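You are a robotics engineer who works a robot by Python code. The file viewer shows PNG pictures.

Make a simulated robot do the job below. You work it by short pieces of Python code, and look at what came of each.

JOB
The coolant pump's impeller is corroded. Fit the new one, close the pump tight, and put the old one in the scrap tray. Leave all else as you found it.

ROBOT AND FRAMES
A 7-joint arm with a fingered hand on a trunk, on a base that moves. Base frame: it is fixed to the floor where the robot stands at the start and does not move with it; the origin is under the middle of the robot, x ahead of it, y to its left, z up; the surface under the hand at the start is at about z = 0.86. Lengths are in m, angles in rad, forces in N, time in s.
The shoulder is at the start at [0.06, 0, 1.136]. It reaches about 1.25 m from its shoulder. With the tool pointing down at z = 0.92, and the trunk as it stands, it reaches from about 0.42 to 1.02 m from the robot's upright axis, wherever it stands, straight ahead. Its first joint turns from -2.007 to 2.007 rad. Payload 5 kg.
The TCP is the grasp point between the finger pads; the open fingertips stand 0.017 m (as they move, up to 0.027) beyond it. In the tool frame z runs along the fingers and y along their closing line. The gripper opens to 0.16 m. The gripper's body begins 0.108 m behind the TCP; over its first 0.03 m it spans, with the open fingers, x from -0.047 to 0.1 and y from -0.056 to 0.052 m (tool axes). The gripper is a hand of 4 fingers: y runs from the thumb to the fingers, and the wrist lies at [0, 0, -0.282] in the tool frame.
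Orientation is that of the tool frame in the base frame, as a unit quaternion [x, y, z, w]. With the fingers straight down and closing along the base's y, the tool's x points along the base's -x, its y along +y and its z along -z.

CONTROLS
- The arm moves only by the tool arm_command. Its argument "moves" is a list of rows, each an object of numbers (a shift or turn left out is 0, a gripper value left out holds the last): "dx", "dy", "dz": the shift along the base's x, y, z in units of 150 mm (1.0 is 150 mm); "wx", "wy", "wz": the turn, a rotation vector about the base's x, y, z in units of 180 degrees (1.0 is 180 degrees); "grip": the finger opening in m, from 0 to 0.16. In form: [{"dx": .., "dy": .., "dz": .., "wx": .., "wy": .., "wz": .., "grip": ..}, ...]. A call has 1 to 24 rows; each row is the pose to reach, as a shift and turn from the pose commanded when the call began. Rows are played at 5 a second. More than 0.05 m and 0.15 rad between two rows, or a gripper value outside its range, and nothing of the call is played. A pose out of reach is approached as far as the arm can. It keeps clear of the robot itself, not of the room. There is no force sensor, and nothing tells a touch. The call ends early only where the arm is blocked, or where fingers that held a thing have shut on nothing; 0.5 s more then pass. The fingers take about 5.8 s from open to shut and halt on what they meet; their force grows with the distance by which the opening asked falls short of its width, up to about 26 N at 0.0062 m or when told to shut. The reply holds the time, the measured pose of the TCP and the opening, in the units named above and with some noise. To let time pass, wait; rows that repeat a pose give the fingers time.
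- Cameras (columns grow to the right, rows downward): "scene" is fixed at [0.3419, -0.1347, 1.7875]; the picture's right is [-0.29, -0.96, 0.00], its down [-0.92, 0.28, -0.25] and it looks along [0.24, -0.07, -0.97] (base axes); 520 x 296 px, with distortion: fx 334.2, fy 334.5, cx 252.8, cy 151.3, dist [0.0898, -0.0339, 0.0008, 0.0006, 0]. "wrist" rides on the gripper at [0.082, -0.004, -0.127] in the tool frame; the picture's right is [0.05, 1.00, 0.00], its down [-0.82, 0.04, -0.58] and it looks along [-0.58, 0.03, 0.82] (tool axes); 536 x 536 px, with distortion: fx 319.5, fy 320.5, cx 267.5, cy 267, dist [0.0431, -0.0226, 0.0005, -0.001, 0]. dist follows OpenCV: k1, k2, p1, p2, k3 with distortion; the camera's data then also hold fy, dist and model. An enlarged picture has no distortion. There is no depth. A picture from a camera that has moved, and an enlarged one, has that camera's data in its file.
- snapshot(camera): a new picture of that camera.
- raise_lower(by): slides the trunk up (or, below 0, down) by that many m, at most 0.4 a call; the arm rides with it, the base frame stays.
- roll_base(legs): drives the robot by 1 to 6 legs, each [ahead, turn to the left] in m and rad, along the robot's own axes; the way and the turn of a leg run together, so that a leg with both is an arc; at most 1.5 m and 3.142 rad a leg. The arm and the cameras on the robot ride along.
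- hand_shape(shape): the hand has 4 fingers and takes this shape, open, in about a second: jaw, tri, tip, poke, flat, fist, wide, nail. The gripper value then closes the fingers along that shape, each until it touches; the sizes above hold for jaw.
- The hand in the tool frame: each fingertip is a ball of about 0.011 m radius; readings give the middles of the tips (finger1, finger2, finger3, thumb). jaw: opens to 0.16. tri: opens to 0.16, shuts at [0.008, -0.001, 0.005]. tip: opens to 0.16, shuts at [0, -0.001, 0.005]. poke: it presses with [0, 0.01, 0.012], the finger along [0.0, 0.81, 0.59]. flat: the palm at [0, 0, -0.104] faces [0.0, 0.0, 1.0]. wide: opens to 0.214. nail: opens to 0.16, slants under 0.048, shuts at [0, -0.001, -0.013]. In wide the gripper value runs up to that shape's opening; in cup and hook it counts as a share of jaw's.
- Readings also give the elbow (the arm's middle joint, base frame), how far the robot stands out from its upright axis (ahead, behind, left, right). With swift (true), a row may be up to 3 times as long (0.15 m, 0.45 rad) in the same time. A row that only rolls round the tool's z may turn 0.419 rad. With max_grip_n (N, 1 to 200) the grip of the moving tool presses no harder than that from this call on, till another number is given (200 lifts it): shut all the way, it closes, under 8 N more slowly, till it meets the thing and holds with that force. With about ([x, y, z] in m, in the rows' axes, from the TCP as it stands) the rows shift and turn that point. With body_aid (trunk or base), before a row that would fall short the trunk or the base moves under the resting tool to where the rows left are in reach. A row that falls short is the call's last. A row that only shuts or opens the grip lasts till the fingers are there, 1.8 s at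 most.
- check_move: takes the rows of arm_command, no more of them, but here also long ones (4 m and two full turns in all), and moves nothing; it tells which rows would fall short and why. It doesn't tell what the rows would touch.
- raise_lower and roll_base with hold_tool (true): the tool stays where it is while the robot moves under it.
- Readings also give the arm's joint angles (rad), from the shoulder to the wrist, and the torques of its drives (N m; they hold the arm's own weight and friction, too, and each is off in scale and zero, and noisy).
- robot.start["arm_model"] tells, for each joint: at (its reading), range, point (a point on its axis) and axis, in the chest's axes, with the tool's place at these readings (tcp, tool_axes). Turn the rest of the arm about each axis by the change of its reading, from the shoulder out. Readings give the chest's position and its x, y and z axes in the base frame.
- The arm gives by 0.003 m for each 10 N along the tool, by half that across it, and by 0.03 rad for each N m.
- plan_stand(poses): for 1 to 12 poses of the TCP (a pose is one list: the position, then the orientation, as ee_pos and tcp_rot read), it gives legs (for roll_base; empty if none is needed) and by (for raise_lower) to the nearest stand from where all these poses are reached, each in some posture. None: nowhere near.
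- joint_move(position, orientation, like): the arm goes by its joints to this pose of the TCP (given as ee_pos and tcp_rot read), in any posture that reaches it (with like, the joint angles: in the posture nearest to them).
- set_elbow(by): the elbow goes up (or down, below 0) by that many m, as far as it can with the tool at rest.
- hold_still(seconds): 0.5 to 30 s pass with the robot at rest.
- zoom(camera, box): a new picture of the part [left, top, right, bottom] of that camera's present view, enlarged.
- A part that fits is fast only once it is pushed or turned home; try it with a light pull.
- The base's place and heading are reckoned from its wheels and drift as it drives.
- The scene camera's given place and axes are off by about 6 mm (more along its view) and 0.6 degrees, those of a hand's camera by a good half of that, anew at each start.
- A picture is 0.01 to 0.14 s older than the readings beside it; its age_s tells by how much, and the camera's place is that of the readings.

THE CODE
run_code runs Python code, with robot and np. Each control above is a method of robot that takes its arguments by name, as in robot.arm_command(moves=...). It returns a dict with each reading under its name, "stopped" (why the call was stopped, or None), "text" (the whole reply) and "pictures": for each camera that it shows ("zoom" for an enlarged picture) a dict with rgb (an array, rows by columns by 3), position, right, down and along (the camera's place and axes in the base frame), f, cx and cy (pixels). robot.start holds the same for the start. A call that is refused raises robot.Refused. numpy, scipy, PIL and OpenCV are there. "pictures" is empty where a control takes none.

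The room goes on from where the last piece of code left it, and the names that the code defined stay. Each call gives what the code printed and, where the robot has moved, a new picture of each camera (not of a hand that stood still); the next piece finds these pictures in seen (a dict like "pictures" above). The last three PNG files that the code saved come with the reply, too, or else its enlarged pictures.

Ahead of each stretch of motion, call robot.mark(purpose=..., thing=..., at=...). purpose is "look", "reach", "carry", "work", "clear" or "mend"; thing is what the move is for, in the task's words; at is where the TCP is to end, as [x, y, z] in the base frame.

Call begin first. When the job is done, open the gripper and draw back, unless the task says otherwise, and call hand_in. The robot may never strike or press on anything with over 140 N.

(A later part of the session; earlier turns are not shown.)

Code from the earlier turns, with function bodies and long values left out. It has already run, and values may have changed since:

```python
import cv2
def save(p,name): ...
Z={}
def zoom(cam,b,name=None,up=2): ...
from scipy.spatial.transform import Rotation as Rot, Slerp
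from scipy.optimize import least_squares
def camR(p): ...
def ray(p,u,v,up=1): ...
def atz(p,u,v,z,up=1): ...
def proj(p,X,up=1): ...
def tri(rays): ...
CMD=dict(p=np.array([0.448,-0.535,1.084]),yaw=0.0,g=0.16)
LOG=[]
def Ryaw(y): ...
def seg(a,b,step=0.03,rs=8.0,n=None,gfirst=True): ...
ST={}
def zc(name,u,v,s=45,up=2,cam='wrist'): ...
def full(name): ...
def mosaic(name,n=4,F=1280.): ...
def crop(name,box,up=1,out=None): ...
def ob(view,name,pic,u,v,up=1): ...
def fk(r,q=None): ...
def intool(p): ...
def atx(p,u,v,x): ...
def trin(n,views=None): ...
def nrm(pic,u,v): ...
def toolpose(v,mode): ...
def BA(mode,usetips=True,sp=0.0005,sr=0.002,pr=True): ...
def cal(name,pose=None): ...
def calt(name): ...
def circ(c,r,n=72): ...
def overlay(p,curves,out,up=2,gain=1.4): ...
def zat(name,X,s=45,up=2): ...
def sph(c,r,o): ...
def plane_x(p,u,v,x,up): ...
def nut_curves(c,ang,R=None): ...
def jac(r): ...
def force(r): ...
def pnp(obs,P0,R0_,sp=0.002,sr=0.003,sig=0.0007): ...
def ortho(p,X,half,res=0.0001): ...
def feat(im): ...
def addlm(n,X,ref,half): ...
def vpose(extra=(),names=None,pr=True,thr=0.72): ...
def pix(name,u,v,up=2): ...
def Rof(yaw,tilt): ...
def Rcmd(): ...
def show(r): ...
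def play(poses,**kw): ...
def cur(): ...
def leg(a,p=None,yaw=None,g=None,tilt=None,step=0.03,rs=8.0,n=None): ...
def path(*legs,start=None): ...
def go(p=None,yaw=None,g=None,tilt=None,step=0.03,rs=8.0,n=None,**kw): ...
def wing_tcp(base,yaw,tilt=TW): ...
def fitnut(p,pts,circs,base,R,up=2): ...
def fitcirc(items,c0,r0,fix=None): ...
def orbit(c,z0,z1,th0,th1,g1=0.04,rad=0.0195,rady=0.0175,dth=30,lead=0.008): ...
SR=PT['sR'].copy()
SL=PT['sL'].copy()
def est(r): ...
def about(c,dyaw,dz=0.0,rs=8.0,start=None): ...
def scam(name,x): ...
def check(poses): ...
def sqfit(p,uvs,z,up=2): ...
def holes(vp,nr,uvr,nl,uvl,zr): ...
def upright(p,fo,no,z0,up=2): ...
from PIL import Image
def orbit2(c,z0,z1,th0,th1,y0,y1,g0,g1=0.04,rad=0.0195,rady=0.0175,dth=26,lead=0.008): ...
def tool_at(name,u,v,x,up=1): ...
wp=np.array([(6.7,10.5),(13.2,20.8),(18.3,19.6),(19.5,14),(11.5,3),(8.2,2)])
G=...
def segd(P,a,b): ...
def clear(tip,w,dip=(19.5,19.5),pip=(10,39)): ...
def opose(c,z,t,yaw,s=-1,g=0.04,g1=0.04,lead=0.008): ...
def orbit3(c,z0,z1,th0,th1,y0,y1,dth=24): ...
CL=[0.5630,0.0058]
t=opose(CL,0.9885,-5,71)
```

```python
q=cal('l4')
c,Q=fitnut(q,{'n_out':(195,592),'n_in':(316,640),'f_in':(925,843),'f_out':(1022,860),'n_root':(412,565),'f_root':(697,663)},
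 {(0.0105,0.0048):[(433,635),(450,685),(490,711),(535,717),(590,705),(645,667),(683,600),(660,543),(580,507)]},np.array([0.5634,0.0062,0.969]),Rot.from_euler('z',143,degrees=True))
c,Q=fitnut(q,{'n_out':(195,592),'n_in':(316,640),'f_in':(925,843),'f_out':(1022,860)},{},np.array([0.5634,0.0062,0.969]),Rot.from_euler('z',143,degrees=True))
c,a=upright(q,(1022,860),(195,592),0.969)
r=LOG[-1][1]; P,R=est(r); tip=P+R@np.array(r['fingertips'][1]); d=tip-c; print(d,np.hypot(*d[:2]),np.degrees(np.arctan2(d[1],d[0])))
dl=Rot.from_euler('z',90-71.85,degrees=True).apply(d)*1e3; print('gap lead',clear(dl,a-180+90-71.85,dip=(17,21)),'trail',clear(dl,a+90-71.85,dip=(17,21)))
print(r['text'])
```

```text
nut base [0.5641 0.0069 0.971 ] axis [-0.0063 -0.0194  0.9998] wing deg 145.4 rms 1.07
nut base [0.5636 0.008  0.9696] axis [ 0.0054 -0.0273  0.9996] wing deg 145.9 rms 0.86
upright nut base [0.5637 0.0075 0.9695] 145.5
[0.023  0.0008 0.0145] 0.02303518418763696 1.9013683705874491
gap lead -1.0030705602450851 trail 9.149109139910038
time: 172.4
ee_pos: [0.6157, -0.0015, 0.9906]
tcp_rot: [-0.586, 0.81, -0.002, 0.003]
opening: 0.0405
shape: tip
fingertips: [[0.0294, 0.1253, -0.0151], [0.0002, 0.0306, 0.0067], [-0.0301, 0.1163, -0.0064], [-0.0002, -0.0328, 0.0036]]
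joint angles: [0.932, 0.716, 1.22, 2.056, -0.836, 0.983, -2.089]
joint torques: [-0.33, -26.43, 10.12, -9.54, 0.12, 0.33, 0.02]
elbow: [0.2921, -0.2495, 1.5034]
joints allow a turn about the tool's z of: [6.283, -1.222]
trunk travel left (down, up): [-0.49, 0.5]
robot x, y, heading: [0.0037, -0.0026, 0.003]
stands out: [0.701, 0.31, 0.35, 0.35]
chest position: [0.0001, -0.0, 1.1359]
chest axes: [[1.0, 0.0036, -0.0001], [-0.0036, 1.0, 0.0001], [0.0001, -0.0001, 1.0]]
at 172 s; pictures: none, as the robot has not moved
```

```python
for c,r in LOG[-42:]:
    print(r['time'],np.round(c['p'],4),round(c['yaw']),np.round(1e3*(np.array(r['ee_pos'])-c['p']),1),r['chest axes'][0][1],r['robot x, y, heading'],r['joint torques'])
Jv,Jw=jac(LOG[-1][1]); print(np.round(Jv,3))
```

```text
95.0 [0.501  0.1555 0.945 ] 90 [ 2.6 -1.  -0.1] 0.0001 [0.0035, -0.0026, -0.0] [0.53, -22.17, 9.9, -8.14, 0.35, 0.26, -0.06]
97.9 [ 0.563 -0.058  1.005] 90 [ 0.3 -1.1 -0.5] 0.0 [0.0035, -0.0026, -0.0] [0.38, -23.18, 12.22, -8.81, 0.15, 0.27, 0.09]
99.5 [ 0.562  -0.0582  0.9682] 90 [0.8 0.  1.6] 0.0 [0.0035, -0.0026, -0.0] [0.41, -24.61, 10.11, -7.92, 0.1, 0.32, -0.08]
101.4 [ 0.5622 -0.0578  0.9648] 90 [ 0.8 -1.3  1.7] 0.0 [0.0035, -0.0026, -0.0] [0.29, -25.1, 10.39, -7.69, 0.46, 0.72, -0.11]
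102.7 [ 0.5626 -0.0575  0.9745] 90 [ 1.4 -0.3 -1.4] -0.0001 [0.0035, -0.0026, -0.0] [-0.93, -26.16, 11.93, -8.95, 0.31, 0.33, -0.11]
104.3 [ 0.5624 -0.0575  1.028 ] 90 [ 0.3  1.  -1.4] 0.0 [0.0035, -0.0026, -0.0] [-0.12, -22.38, 10.82, -10.43, 0.43, 0.21, -0.01]
107.9 [0.966 0.068 0.955] 67 [2.4 0.  1.2] 0.0 [0.0035, -0.0026, -0.0] [1.36, -51.8, 10.01, -10.65, 0.15, 0.3, -0.03]
109.6 [0.9685 0.066  0.8995] 67 [-0.4 -1.6  0.2] 0.0 [0.0035, -0.0026, -0.0] [1.05, -51.86, 10.78, -9.48, 0.34, 0.23, -0.11]
111.1 [0.9685 0.066  0.96  ] 67 [ 0.9 -2.2  1.2] 0.0 [0.0035, -0.0026, -0.0] [-0.91, -48.07, 9.75, -9.91, 0.24, 0.49, -0.05]
114.5 [ 0.57  -0.085  1.025] 64 [ 2.6  2.  -0.1] 0.0001 [0.0035, -0.0026, -0.0] [-0.72, -23.64, 9.3, -11.2, 0.33, 0.34, 0.01]
117.0 [ 0.4764 -0.2611  0.925 ] 63 [ 3.6 -0.5 -0.9] 0.0 [0.0035, -0.0026, -0.0] [1.35, -25.93, 9.72, -7.52, 0.24, 0.2, -0.03]
118.4 [ 0.4752 -0.2616  0.8948] 63 [ 0.9 -1.1  0.2] 0.0 [0.0035, -0.0026, -0.0] [1.21, -26.79, 11.19, -5.34, 0.25, 0.25, -0.07]
119.9 [ 0.4752 -0.2616  0.8948] 63 [-0.6 -1.6 -0.5] 0.0 [0.0035, -0.0026, -0.0] [-0.31, -26.18, 10.6, -7.0, 0.46, 0.41, -0.24]
124.1 [ 0.5624 -0.0578  0.994 ] 90 [ 1.  -0.5 -0.4] 0.0 [0.0035, -0.0026, -0.0] [0.95, -24.9, 11.74, -9.49, 0.32, 0.37, -0.03]
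125.8 [ 0.5622 -0.0573  0.979 ] 90 [1.6 1.7 0.7] 0.0 [0.0035, -0.0026, -0.0] [-1.43, -24.91, 11.71, -9.2, 0.26, 0.26, -0.05]
127.1 [ 0.5623 -0.0575  0.9615] 90 [ 0.9 -0.2  3.9] 0.0 [0.0035, -0.0026, -0.0] [-0.51, -22.47, 8.06, -4.84, 0.72, 0.53, -0.1]
128.0 [ 0.5624 -0.0576  0.9675] 90 [ 0.1 -0.5 -0.5] 0.0 [0.0035, -0.0026, -0.0] [0.6, -24.93, 12.64, -9.48, 0.27, 0.42, -0.02]
128.7 [ 0.5624 -0.0576  0.97  ] 90 [ 1.2 -0.9  0.3] 0.0 [0.0035, -0.0026, -0.0] [-0.42, -25.21, 11.66, -9.21, 0.4, 0.38, -0.11]
130.0 [ 0.5622 -0.0574  0.992 ] 90 [ 0.8 -0.2 -0.2] 0.0 [0.0035, -0.0026, -0.0] [0.1, -24.56, 12.36, -8.55, 0.29, 0.44, -0.11]
131.1 [ 0.5622 -0.0574  0.979 ] 90 [1.2 0.4 0.4] 0.0 [0.0035, -0.0026, -0.0] [0.43, -25.15, 11.67, -9.34, 0.14, 0.33, -0.17]
132.8 [ 0.5624 -0.0574  0.9565] 90 [ 0.5 -0.4  7.8] -0.0003 [0.0035, -0.0026, -0.0] [-0.84, -18.4, 6.13, -1.85, 0.62, -0.14, -0.12]
134.6 [ 0.5622 -0.0575  0.965 ] 90 [ 0.6 -0.7  1. ] 0.0 [0.0035, -0.0026, -0.0] [0.73, -25.06, 12.88, -7.99, 0.27, 0.31, -0.18]
136.2 [ 0.5627 -0.058   1.005 ] 90 [ 0.4 -0.6  1. ] 0.0 [0.0035, -0.0026, -0.0] [-0.22, -24.26, 11.26, -8.91, 0.3, 0.39, -0.05]
138.9 [0.5004 0.1578 0.932 ] 90 [ 0.7 -0.9  1.5] 0.0 [0.0035, -0.0026, -0.0] [0.99, -23.48, 10.17, -8.54, 0.2, 0.2, -0.22]
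139.9 [0.501  0.1584 0.8992] 90 [ 0.8  0.  -1.4] 0.0 [0.0035, -0.0026, -0.0] [-0.24, -24.63, 9.66, -5.68, 0.31, 0.16, -0.12]
142.1 [0.501  0.1584 0.8992] 90 [ 0.8 -0.1 -1.5] 0.0 [0.0035, -0.0026, -0.0] [0.31, -27.02, 10.0, -8.59, 0.05, 0.23, -0.12]
146.3 [ 0.5624 -0.0566  1.013 ] 90 [ 1.  -0.4  0.3] 0.0 [0.0035, -0.0026, -0.0] [0.47, -26.08, 13.88, -11.56, 0.24, 0.14, -0.13]
147.9 [ 0.5621 -0.0565  0.999 ] 90 [ 1.1 -1.2  0.8] 0.0 [0.0035, -0.0026, -0.0] [0.62, -25.28, 14.83, -11.36, 0.37, 0.37, -0.1]
149.2 [ 0.5621 -0.0562  0.9825] 90 [-0.6  0.   4. ] 0.0 [0.0035, -0.0026, -0.0] [-0.64, -23.19, 9.83, -8.35, 0.23, 0.04, -0.11]
151.9 [ 0.5627 -0.0564  1.025 ] 90 [ 1.  -1.2  0.5] 0.0 [0.0035, -0.0026, -0.0] [-0.25, -21.94, 10.42, -9.25, 0.31, 0.53, -0.13]
154.7 [0.6318 0.1576 0.9094] 90 [2.4 1.7 1.8] 0.0 [0.0035, -0.0026, -0.0] [-0.03, -32.21, 13.17, -7.82, 0.27, 0.29, -0.14]
155.8 [0.6317 0.1565 0.8824] 90 [0.6 1.4 0.3] 0.0 [0.0035, -0.0026, -0.0] [-0.33, -33.43, 13.27, -7.28, 0.26, 0.36, 0.05]
158.1 [0.631  0.1549 0.8824] 90 [2.  0.3 0.8] 0.0 [0.0035, -0.0026, -0.0] [0.24, -33.0, 12.91, -7.67, 0.33, 0.34, -0.13]
159.0 [0.631  0.1549 0.8984] 90 [1.8 0.6 1. ] 0.0 [0.0035, -0.0026, -0.0] [-1.17, -31.06, 12.65, -8.1, 0.24, 0.33, -0.13]
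162.2 [0.5547 0.018  1.0023] 122 [1.2 0.4 0.8] 0.0 [0.0035, -0.0026, -0.0] [0.28, -23.39, 12.05, -8.05, 0.07, 0.42, -0.05]
164.1 [0.5552 0.0165 0.9983] 122 [2.1 0.2 0.5] 0.0 [0.0035, -0.0026, -0.0] [0.53, -25.24, 12.44, -8.18, 0.31, 0.41, -0.11]
164.6 [0.5545 0.0175 0.998 ] 122 [ 1.2  1.5 -0.2] 0.0 [0.0035, -0.0026, -0.0] [-0.41, -24.97, 13.37, -7.36, 0.32, 0.36, 0.09]
165.6 [0.5546 0.0174 0.9945] 122 [ 0.9  1.7 -0.4] 0.0 [0.0035, -0.0026, -0.0] [-0.24, -24.69, 12.51, -6.87, 0.48, 0.48, -0.12]
166.6 [0.5551 0.0168 0.9915] 122 [-0.4  0.6  0.7] 0.0 [0.0035, -0.0026, -0.0] [-0.36, -24.77, 11.43, -6.75, 0.63, 0.9, 0.03]
168.5 [0.5693 0.0183 0.99  ] 62 [ 0.7 -0.1  2.4] -0.0002 [0.0035, -0.0026, -0.0] [-0.64, -23.77, 10.7, -9.66, 0.3, -0.68, -0.17]
171.3 [0.609  0.0185 0.9873] 90 [ -8.8 -18.6   8.3] -0.0007 [0.0034, -0.0026, -0.0] [0.98, -23.05, 8.94, -9.77, 0.37, 0.13, 0.12]
172.4 [ 0.6136 -0.0062  0.9915] 71 [ 2.1  4.7 -0.9] 0.0036 [0.0037, -0.0026, 0.003] [-0.33, -26.43, 10.12, -9.54, 0.12, 0.33, 0.02]
[[-0.004 -0.086  0.079 -0.546 -0.157 -0.209  0.   ]
 [-0.556  0.116  0.476  0.123  0.174 -0.189 -0.   ]
 [ 0.    -0.335  0.291 -0.284 -0.001 -0.001  0.   ]]
at 172 s; pictures: none, as the robot has not moved
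```

```python
for i in range(4):
    s=robot.snapshot(camera='wrist'); 
    print({k:s[k] for k in s if k in('time','ee_pos','joint torques','robot x, y, heading','chest axes','joint angles')})
print(s['text']); print(s['pictures']['wrist']['position'], Z['l4']['position'])
p=zat('l7',SL,45)
```

```text
{}
{}
{}
{}
taken
[ 0.5947 -0.0821  1.1171] [ 0.5947 -0.0821  1.1171]
at 172 s; pictures: l7.png
```

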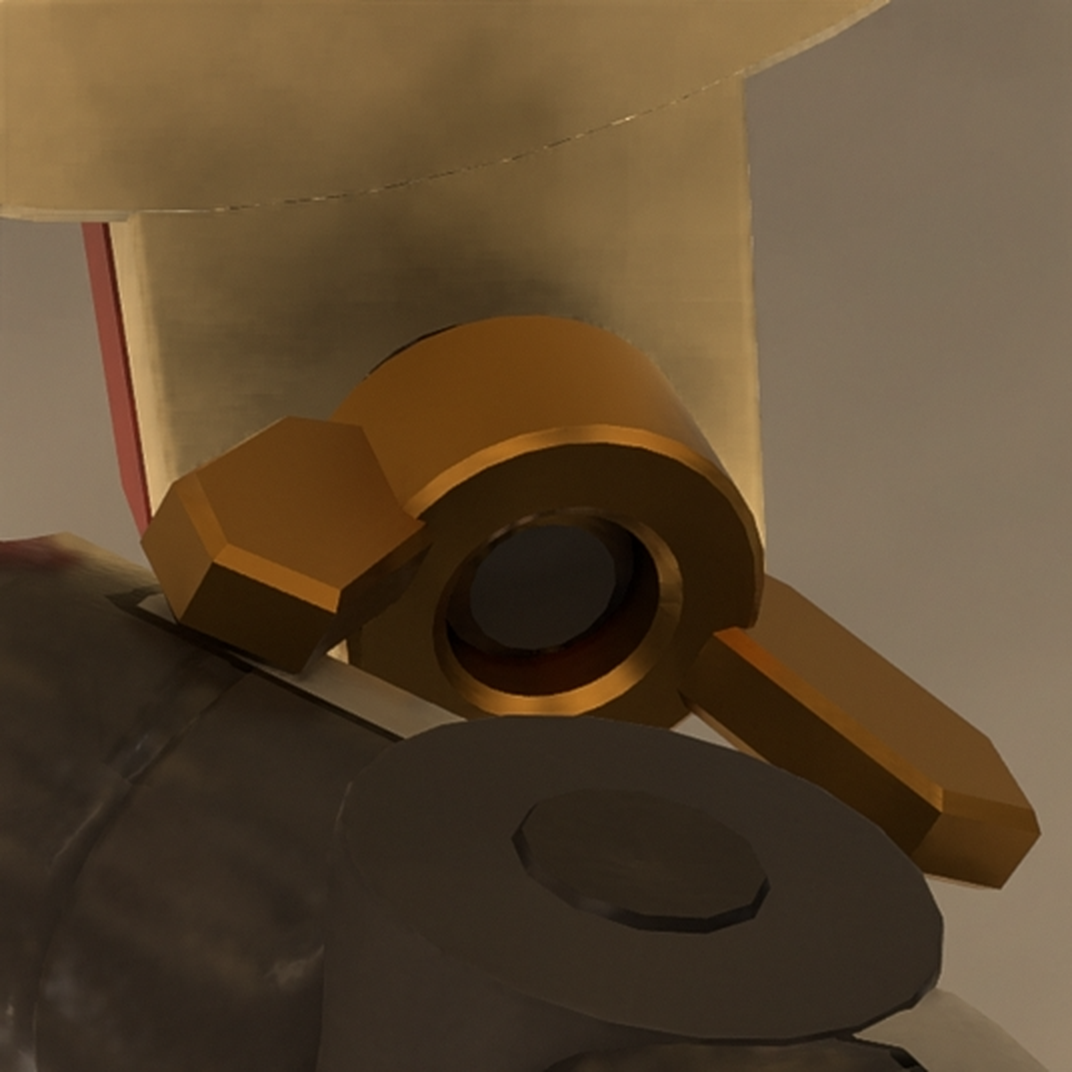

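```python
CMD.update(p=np.array([0.6149,-0.0018,0.9912]),yaw=71.7)
CL=[0.5629,0.0066]
t=opose(CL,0.9885,-6,72.5); print(t[0]-CMD['p'])
robot.mark(purpose='work',thing='left wing nut',at=[float(v) for v in t[0]])
r=go(p=t[0],yaw=72.5,g=0.04,tilt=[0,0],n=2)
print(r['chest axes'],r['robot x, y, heading'])
p=zat('l4',SL,45)
```

```text
[-0.0012 -0.0032  0.0003]
t 173.3 stop None cmd [ 0.6137 -0.005   0.9915] 72.5 [0. 0.] ee err [ 1.5  0.7 -1.5] fk err [ 1.1  1.1 -0.3] rot [-0.2  -0.26  0.13] open 0.0405 F [0.9 3. ]
   q [ 0.939  0.716  1.222  2.058 -0.838  0.986 -2.105] tau [  1.92 -26.14   8.73  -9.43  -0.34   0.9   -0.18] tips [ 0.0002  0.0306  0.0067 -0.0002 -0.0328  0.0036]
[[1.0, 0.0036, -0.0001], [-0.0036, 1.0, -0.0001], [0.0001, 0.0001, 1.0]] [0.0037, -0.0026, 0.003]
at 173 s; pictures: scene, wrist, l4.png
```

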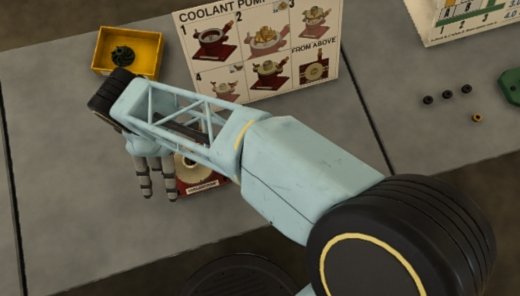

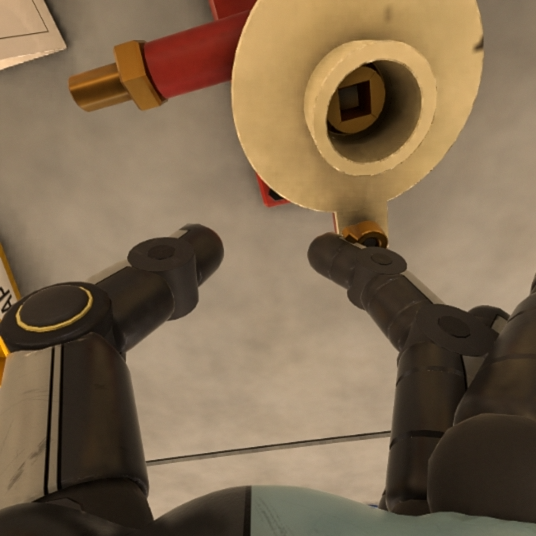

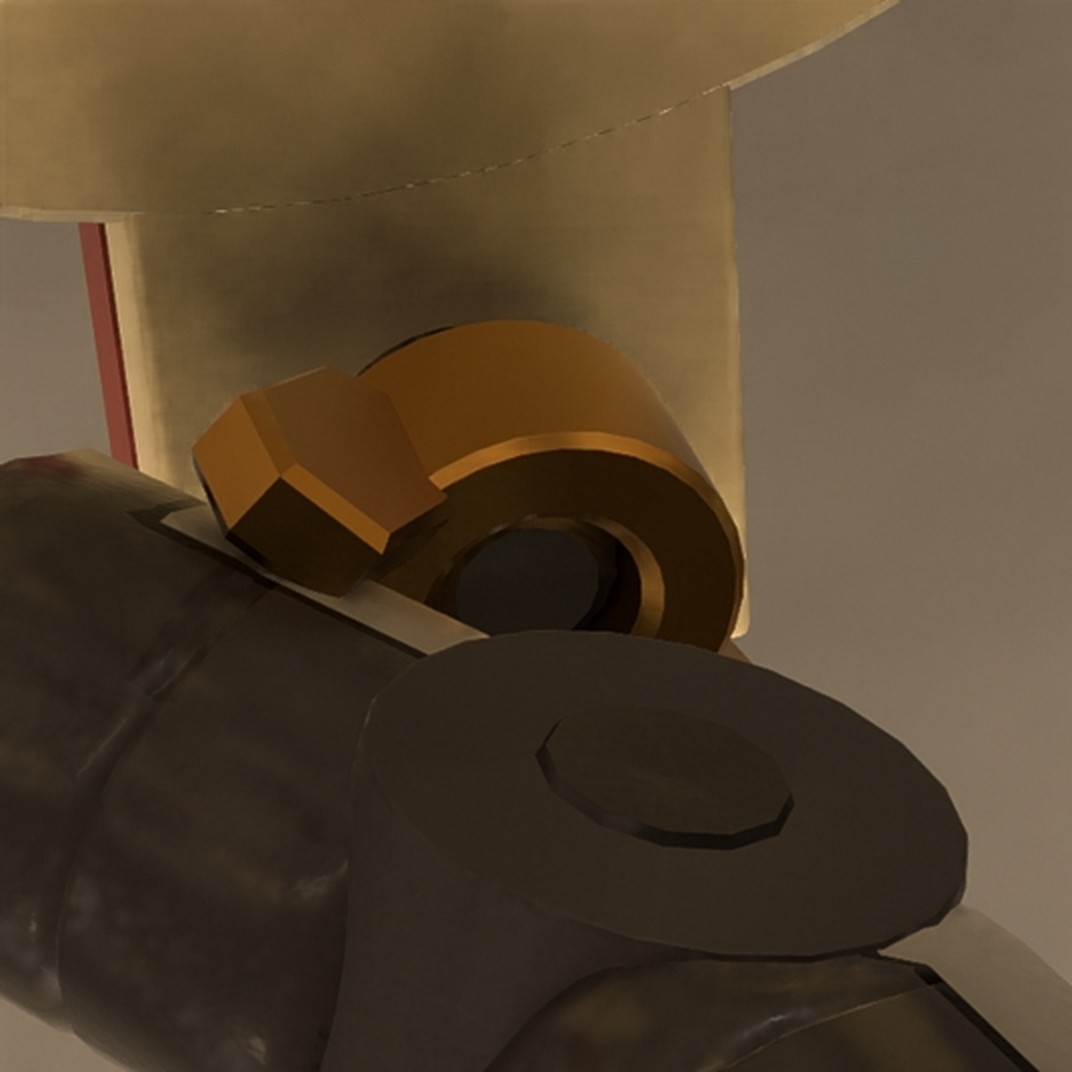

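```python
def zl(th): return 0.9835+0.005-(124.8-(th-42))/360*0.00125
P=orbit3(CL,zl(-6),zl(-180),-6,-180,72.5,90)+orbit3(CL,zl(-180),zl(-360),-180,-360,90,90)
robot.mark(purpose='work',thing='left wing nut',at=[float(v) for v in P[-1][0]])
r=play(P)
p=zat('l4',SL,45)
```

```text
t 177.0 stop None cmd [0.6153 0.0066 0.9897] 90.0 [0. 0.] ee err [ 2.2 -0.5 -0.9] fk err [2.5 2.2 1.7] rot [-0.08  0.04  0.05] open 0.0395 F [2.5 3. ]
   q [ 0.937  0.77   1.274  2.049 -0.887  1.035 -2.349] tau [  0.39 -25.79   9.76  -7.69  -0.02   1.24  -0.04] tips [ 0.0003  0.0271  0.005  -0.0002 -0.0328  0.0036]
at 177 s; pictures: scene, wrist, l4.png
```

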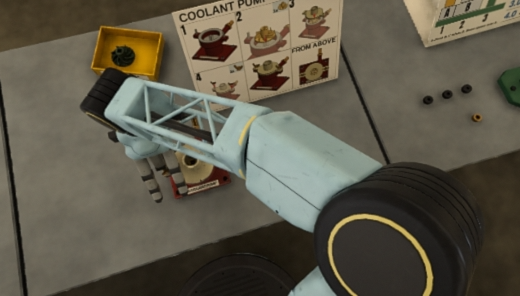

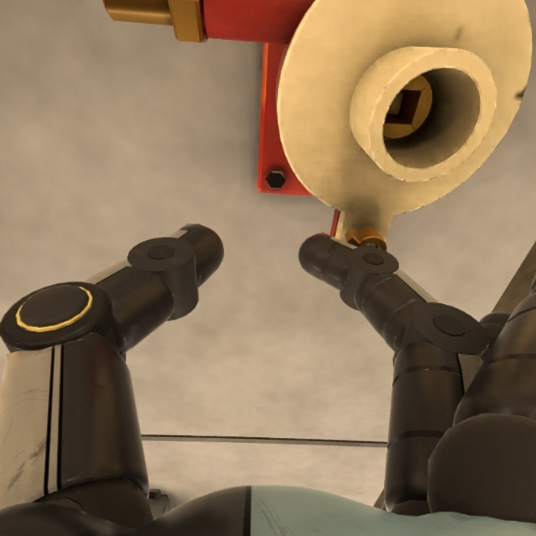

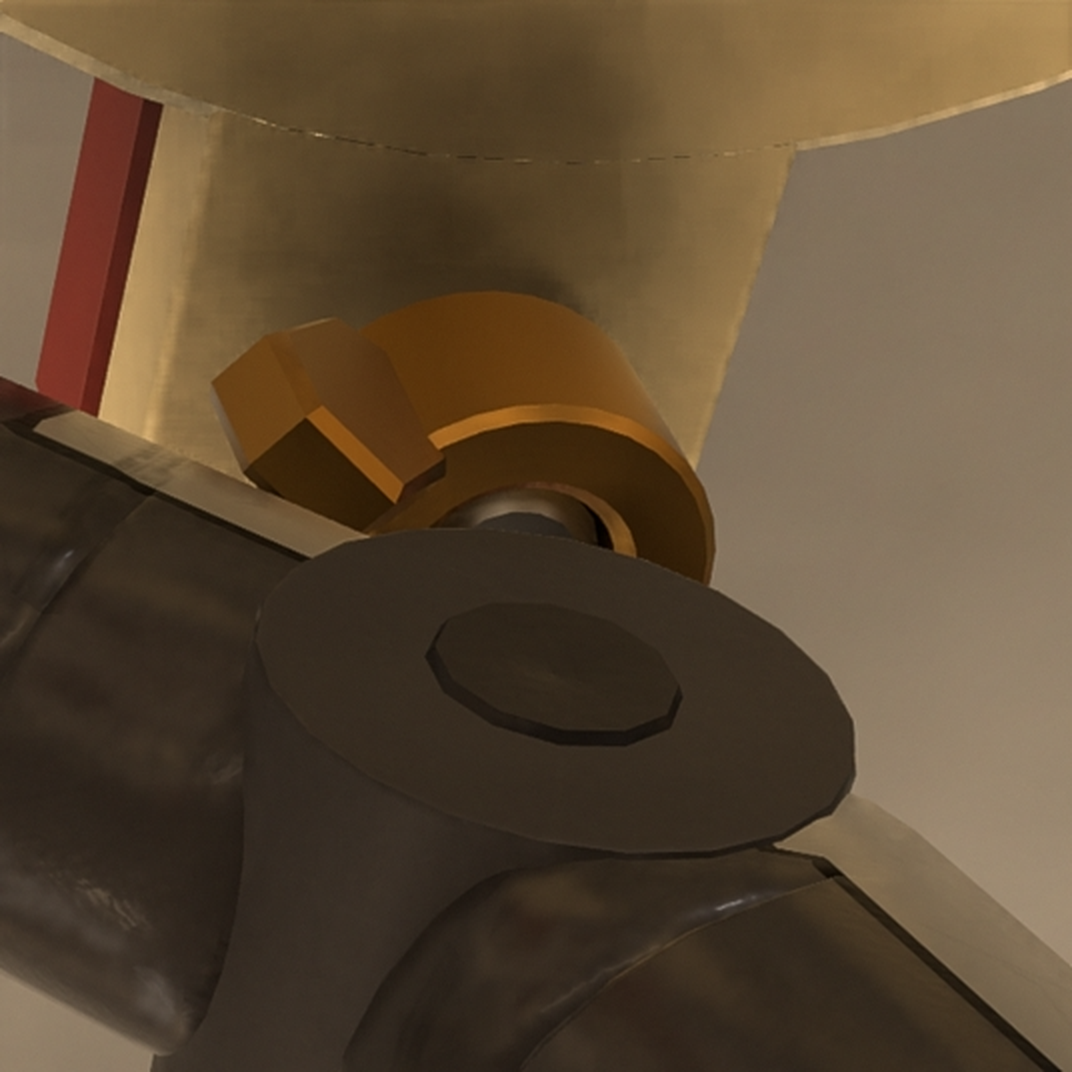

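```python
def opose(c,z,t,yaw,s=-1,g=0.04,g1=0.04,lead=0.008):
    ty=Ryaw(yaw).apply([0,1,0]); a0=yaw+90; th=np.radians(t)
    ph=(s*(t-a0)+180)%360   # 0 = finger on the thumb's side of the stud
    b=np.interp(ph,[0,110,180,250,330,360],[0,0,1,1,0,0])
    k=np.interp(ph,[0,40,90,270,320,360],[1,1,0,0,1,1])
    u=np.array([np.cos(th),np.sin(th),0]); a=u@ty
    d=(0.0195+0.001*k)*u-0.002*max(a,0)*ty-lead*b*ty
    return (np.array([c[0],c[1],z+0.003*k])+d-ty*(g/2+0.0112),yaw,g1,np.zeros(2))
P=orbit3(CL,zl(-360),zl(-870),-360,-870,90,90)
robot.mark(purpose='work',thing='left wing nut',at=[float(v) for v in P[-1][0]])
r=play(P)
p=zat('l4',SL,45)
```

```text
t 181.9 stop None cmd [ 0.5835 -0.0032  0.9849] 90.0 [0. 0.] ee err [-0.7 -1.2 -0.3] fk err [-0.1 -0.4  0.3] rot [-0.22 -0.1   0.41] open 0.0422 F [ 1.8 -2.1]
   q [ 1.005  0.733  1.295  2.138 -0.888  0.988 -2.347] tau [  0.76 -23.5   11.48  -9.05   0.7    0.07  -0.1 ] tips [ 0.      0.0326  0.007  -0.0002 -0.0328  0.0036]
at 182 s; pictures: scene, wrist, l4.png
```

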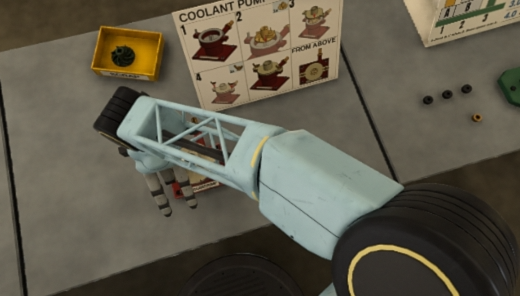

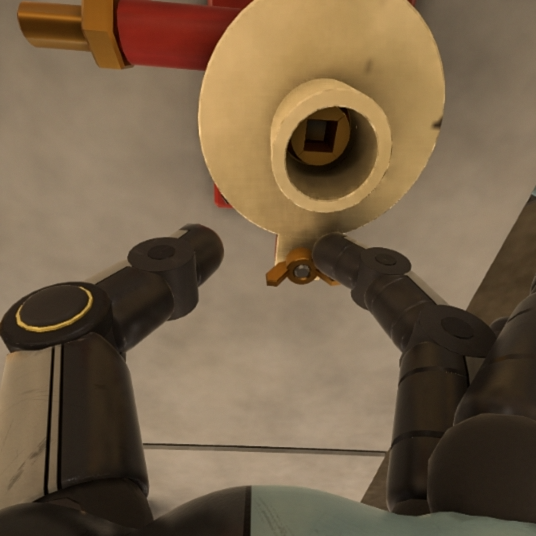

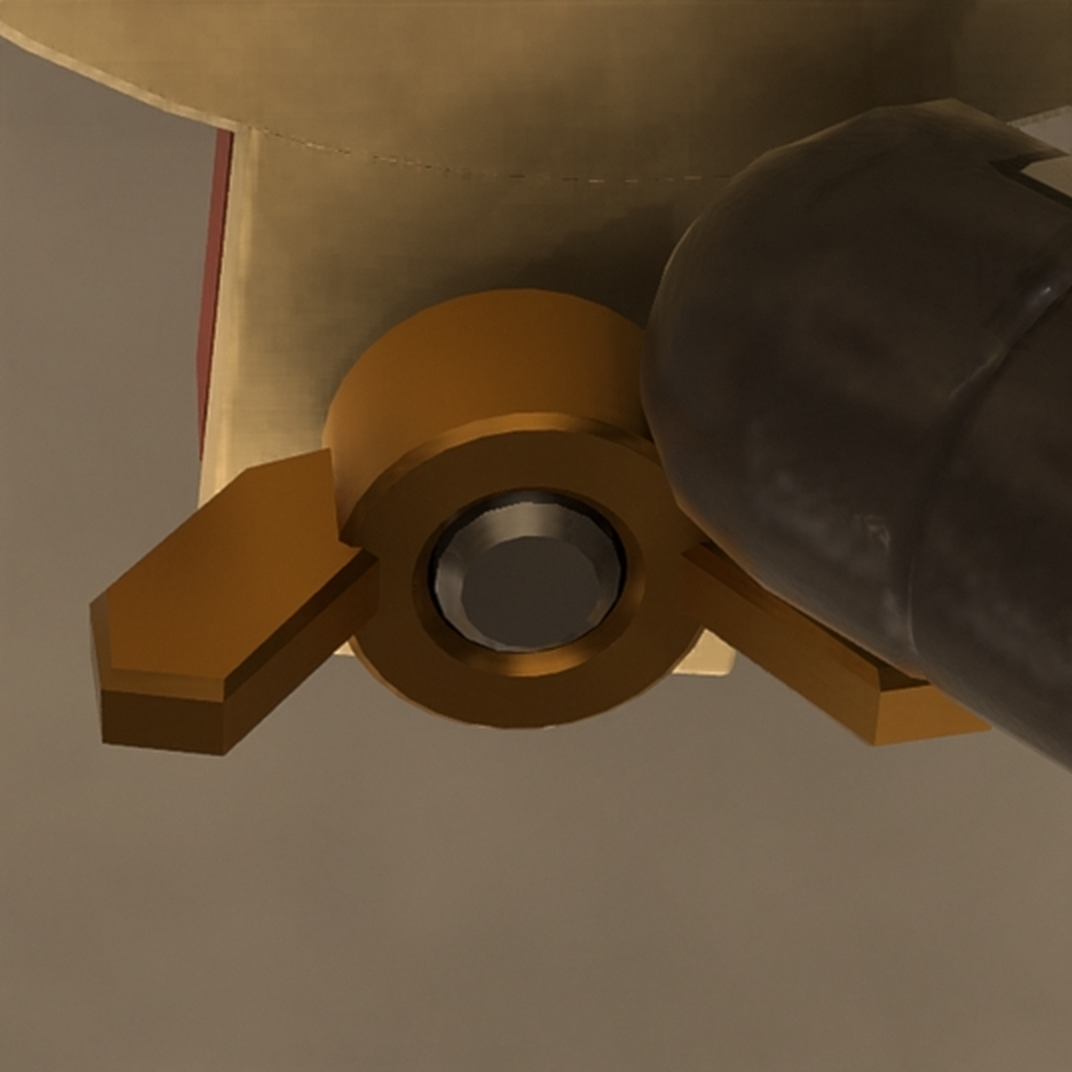

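```python
def crop(name,u,v,s,k=6,gam=0.5):
    im=Z[name]['rgb'][v-s:v+s,u-s:u+s]; im=cv2.resize(im,None,fx=k,fy=k,interpolation=cv2.INTER_CUBIC); return (255*(im/255.)**gam).astype(np.uint8)
print({k:(Z[k]['f'],Z[k]['rgb'].shape) for k in ('l4','D','MD_c','MH_c','MH','MD')})
u,v=proj(cal('D'),SR)[0]; print(u,v)
u2,v2=proj(cal('MD_c'),SR)[0]; print(u2,v2)
Image.fromarray(np.hstack([crop('l4',265,285,100,5),crop('D',int(u),int(v),100,5)])).save('cmp.png')
```

```text
{'l4': (1907.5, (536, 536, 3)), 'D': (1430.0, (536, 536, 3)), 'MD_c': (1280.0, (1300, 1400, 3)), 'MH_c': (1280.0, (1120, 800, 3)), 'MH': (1280.0, (2200, 2200, 3)), 'MD': (1280.0, (2200, 2200, 3))}
271.1257443740746 262.6172744247825
991.2880788802905 592.1392386459593
at 182 s; pictures: cmp.png
```

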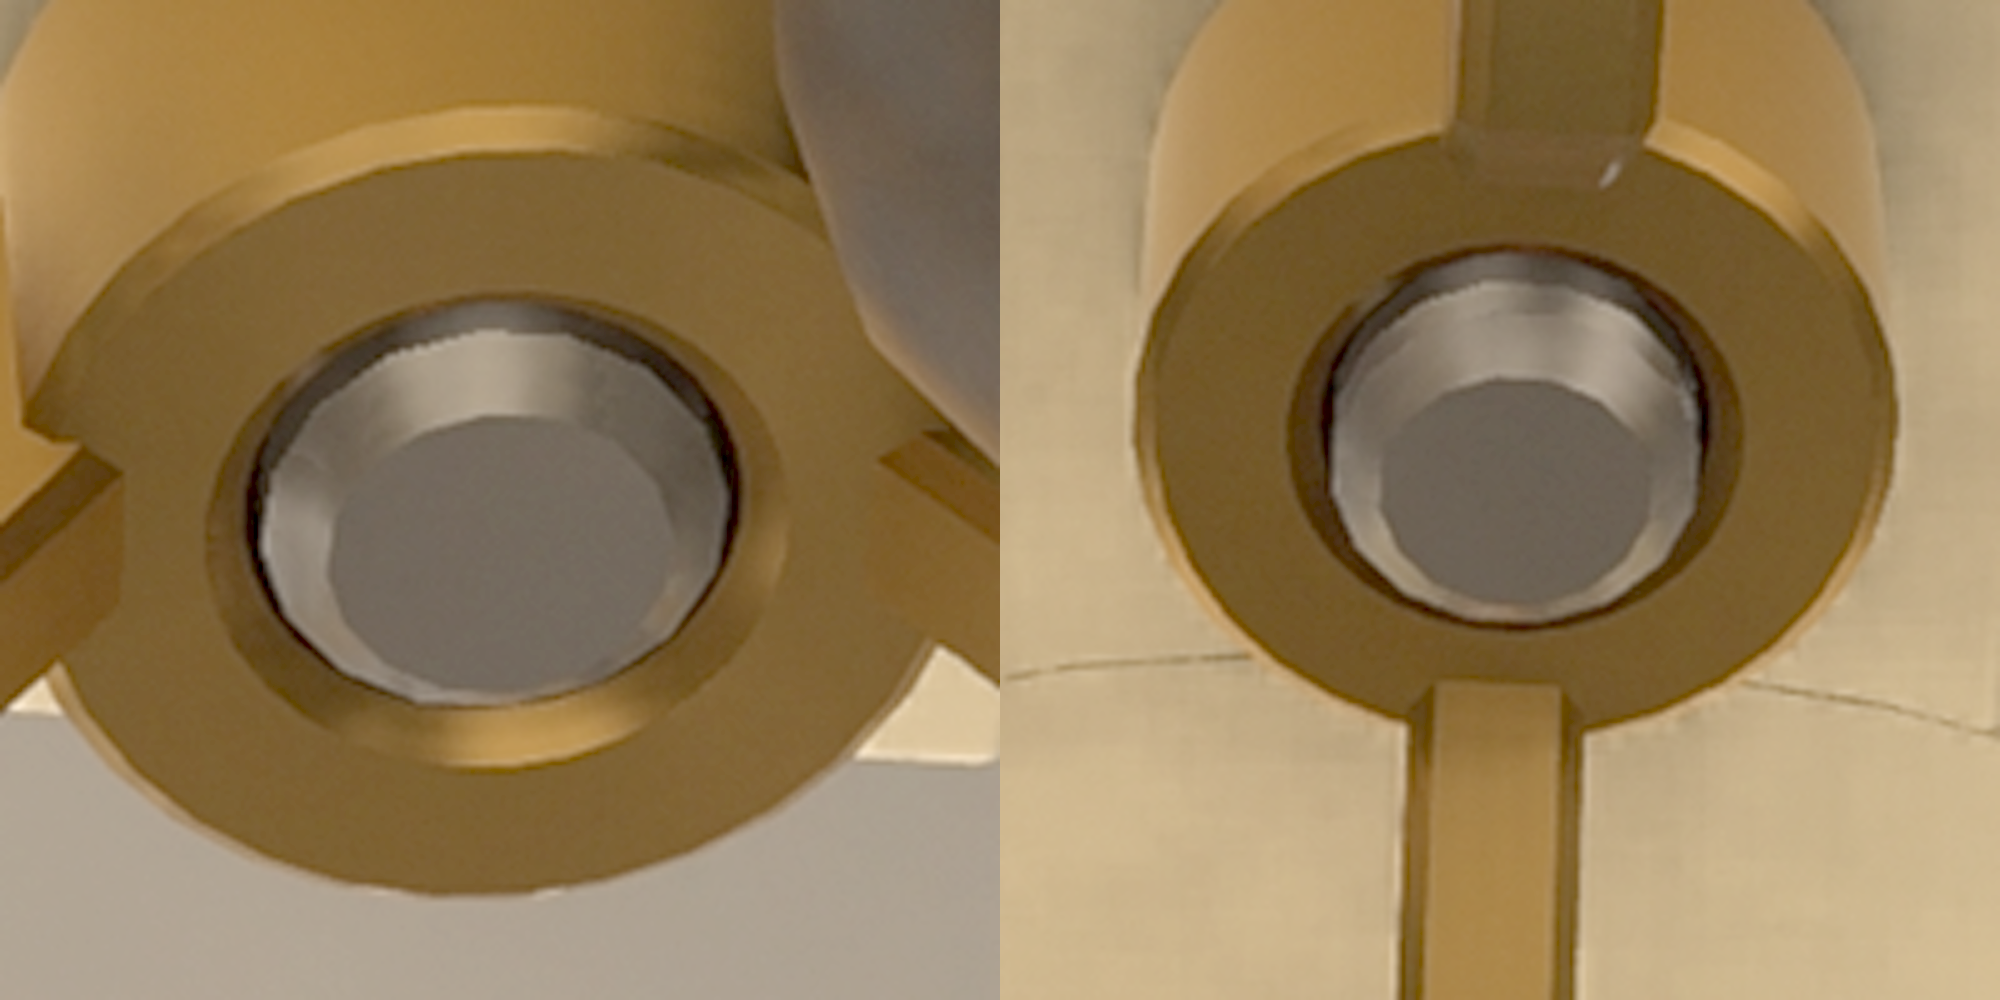

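```python
def proud(name,hub,stud,z=0.975):
    """hub: points on hub-top circles (list of lists), stud: points on the stud's top circle; raw px"""
    q=cal(name)
    def fit(groups,z):
        Ps=[np.array([atz(q,u,v,z)[:2] for u,v in g]) for g in groups]
        s=least_squares(lambda x:np.concatenate([np.linalg.norm(P*1e3-x[:2],axis=1)-x[2+i] for i,P in enumerate(Ps)]),np.r_[Ps[0].mean(0)*1e3,[4]*len(Ps)]); return s.x
    h=fit(hub,z); s=least_squares(lambda d:fit([stud],z+d[0]*1e-3)[:2]-h[:2],[1.0],diff_step=1e-2)
    print(name,'hub',h.round(2),'proud mm',s.x.round(2),'res',s.fun.round(2),'r stud',fit([stud],z+s.x[0]*1e-3)[2].round(2)); return s.x[0]
f=lambda pts,u0,v0,k=5,o=0:[(u0+(a-o+.5)/k-.5,v0+(b+.5)/k-.5) for a,b in pts]
proud('l4',[f([(207,540),(260,685),(380,755),(490,769),(620,742),(740,645),(789,520),(740,380),(260,400)],165,185),f([(520,150),(300,188),(700,176),(480,894),(300,872),(700,842)],165,185)],f([(330,560),(360,475),(430,428),(500,415),(600,438),(660,485),(674,545),(640,625),(570,675),(490,689),(400,662),(350,615)],165,185))
proud('D',[f([(1287,440),(1320,540),(1420,612),(1515,630),(1620,605),(1710,530),(1744,430),(1700,315),(1330,325)],171,162,5,1000),f([(1153,430),(1200,270),(1330,168),(1680,160),(1820,265),(1876,430),(1830,580),(1700,690),(1330,692),(1200,580)],171,162,5,1000)],f([(1381,490),(1410,420),(1470,385),(1520,378),(1590,398),(1640,445),(1651,490),(1625,555),(1570,592),(1515,603),(1440,585),(1395,540)],171,162,5,1000))
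```

```text
l4 hub [563.22   9.57   5.18   8.11] proud mm [0.61] res [-0.07 -0.02] r stud 2.99
D hub [ 562.38 -122.07    5.01    7.91] proud mm [2.19] res [-0.02 -0.  ] r stud 2.9
at 182 s; pictures: none, as the robot has not moved
```

```python
P=orbit3(CL,zl(-870),zl(-1160),-870,-1160,90,90)+orbit3(CL,zl(-1160),zl(-1268),-1160,-1268,90,100)
C2=[0.5630,0.0066,0.9848]
Q_=leg(P[-1],p=C2,yaw=103,g=0.0155,n=5)
robot.mark(purpose='work',thing='left wing nut',at=C2)
r=play(P+Q_)
p=zat('l4',SL,45)
```

```text
t 187.0 stop None cmd [0.563  0.0066 0.9848] 103.0 [0. 0.] ee err [ 0.9 -0.3 -0.3] fk err [1.4 1.  0.6] rot [-0.2  -0.43  0.23] open 0.019 F [1.5 0.9]
   q [ 1.038  0.757  1.361  2.187 -0.93   1.002 -2.501] tau [  0.96 -23.35   8.74  -7.55   0.18   0.63   0.  ] tips [ 0.0009  0.0152  0.003   0.0004 -0.0149  0.0014]
at 187 s; pictures: scene, wrist, l4.png
```

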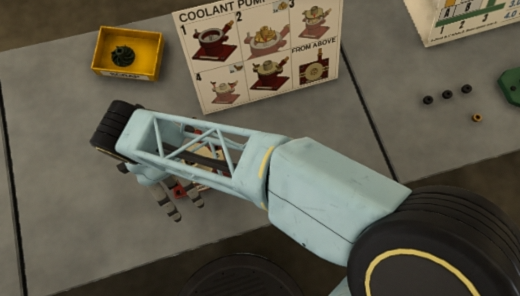

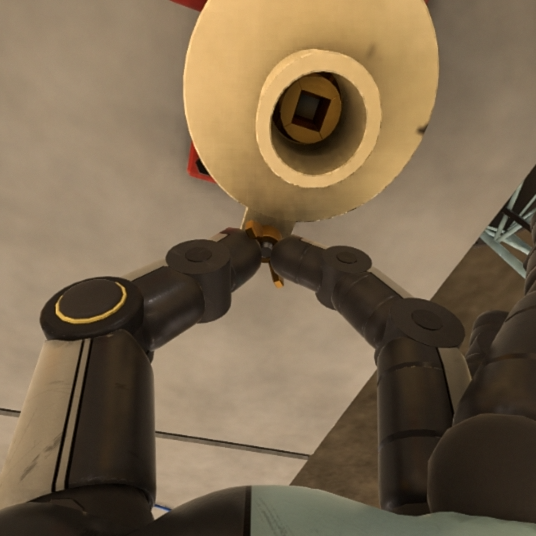

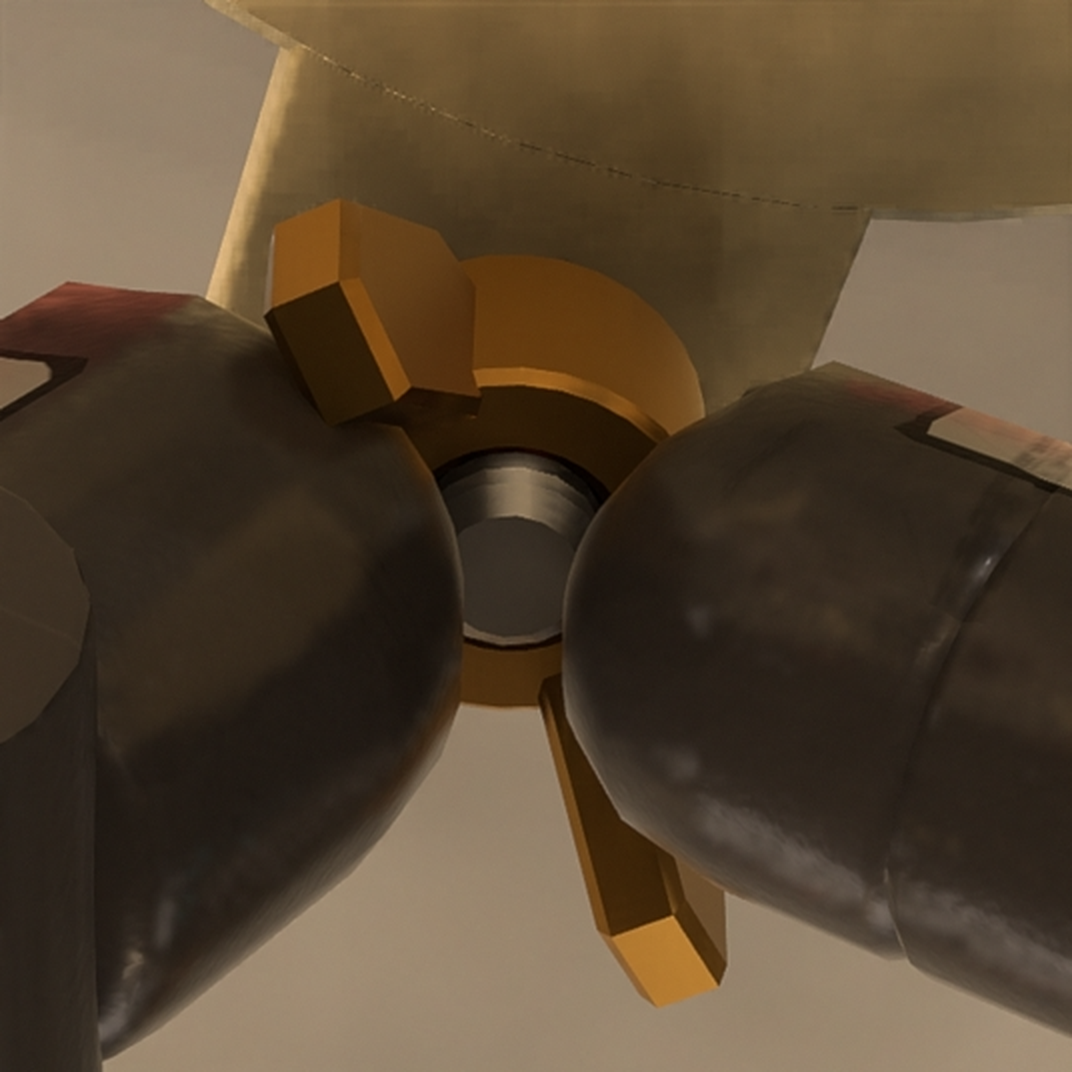

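```python
upright(cal('l4'),(688,996),(305,300),0.965)
robot.mark(purpose='work',thing='left wing nut',at=C2)
r=go(yaw=72,rs=8)
p=zat('l4',SL,45)
```

```text
upright nut base [0.5639 0.0083 0.9637] 130.8
t 188.3 stop None cmd [0.563  0.0066 0.9848] 72.0 [0. 0.] ee err [ 0.3 -1.4 -0.3] fk err [ 0.9  1.1 -0.3] rot [-0.25 -0.22  0.46] open 0.0148 F [3.4 0.9]
   q [ 0.99   0.649  1.257  2.187 -0.822  0.911 -2.058] tau [  1.52 -21.1    7.11  -5.97   0.43   1.01  -0.07] tips [ 0.0009  0.0161  0.0052 -0.0004 -0.0156  0.0025]
at 188 s; pictures: scene, wrist, l4.png
```

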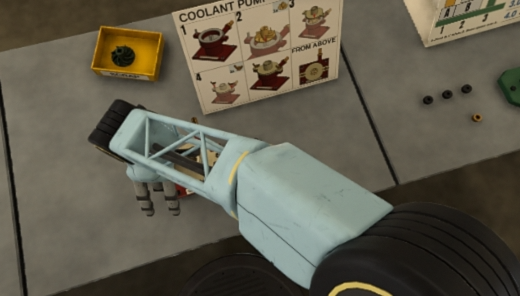

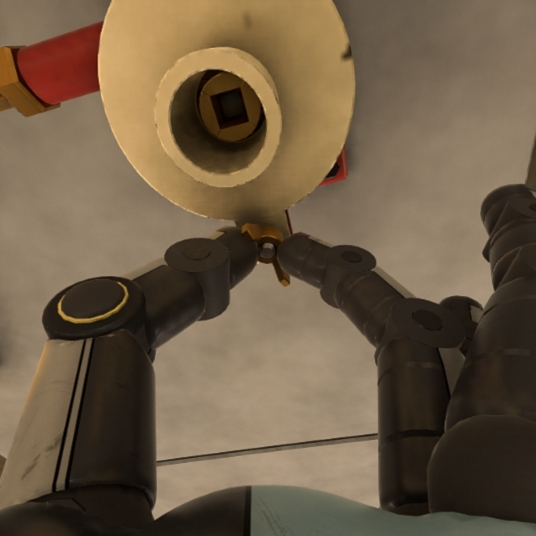

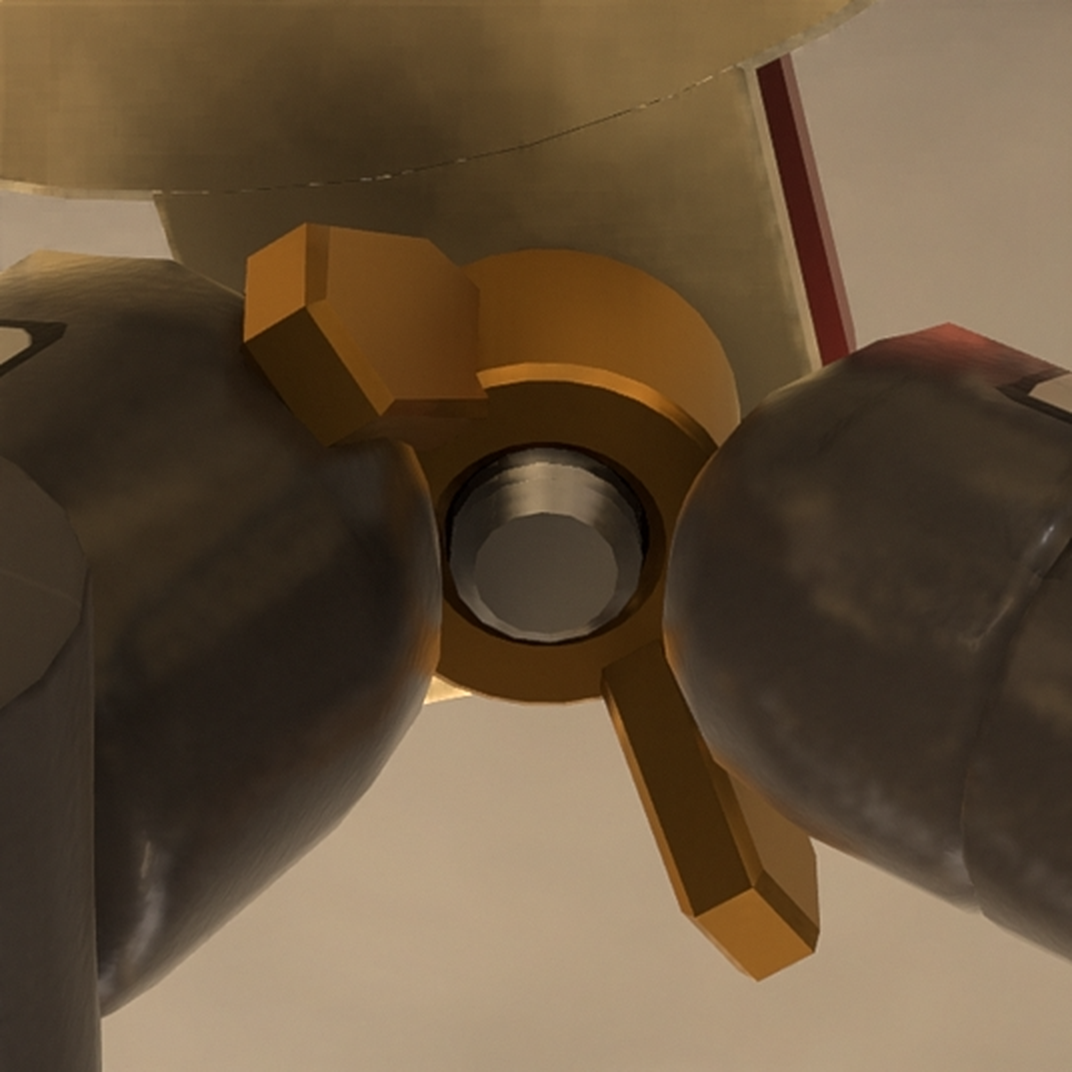

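```python
upright(cal('l4'),(786,965),(275,324),0.965)
r=go(yaw=40,rs=8)
p=zat('l4',SL,45)
```

```text
upright nut base [0.5632 0.0072 0.9645] 109.1
t 189.5 stop None cmd [0.563  0.0066 0.9848] 40.0 [0. 0.] ee err [-0.7 -0.3 -1. ] fk err [ 0.2 -0.  -0.4] rot [-0.37  0.02  0.23] open 0.0167 F [3.6 1.3]
   q [ 0.927  0.557  1.143  2.185 -0.709  0.843 -1.599] tau [  1.96 -22.73   6.39  -8.61   0.31   1.17  -0.09] tips [-0.0007  0.0189  0.007   0.0006 -0.022   0.0046]
at 189 s; pictures: scene, wrist, l4.png
```

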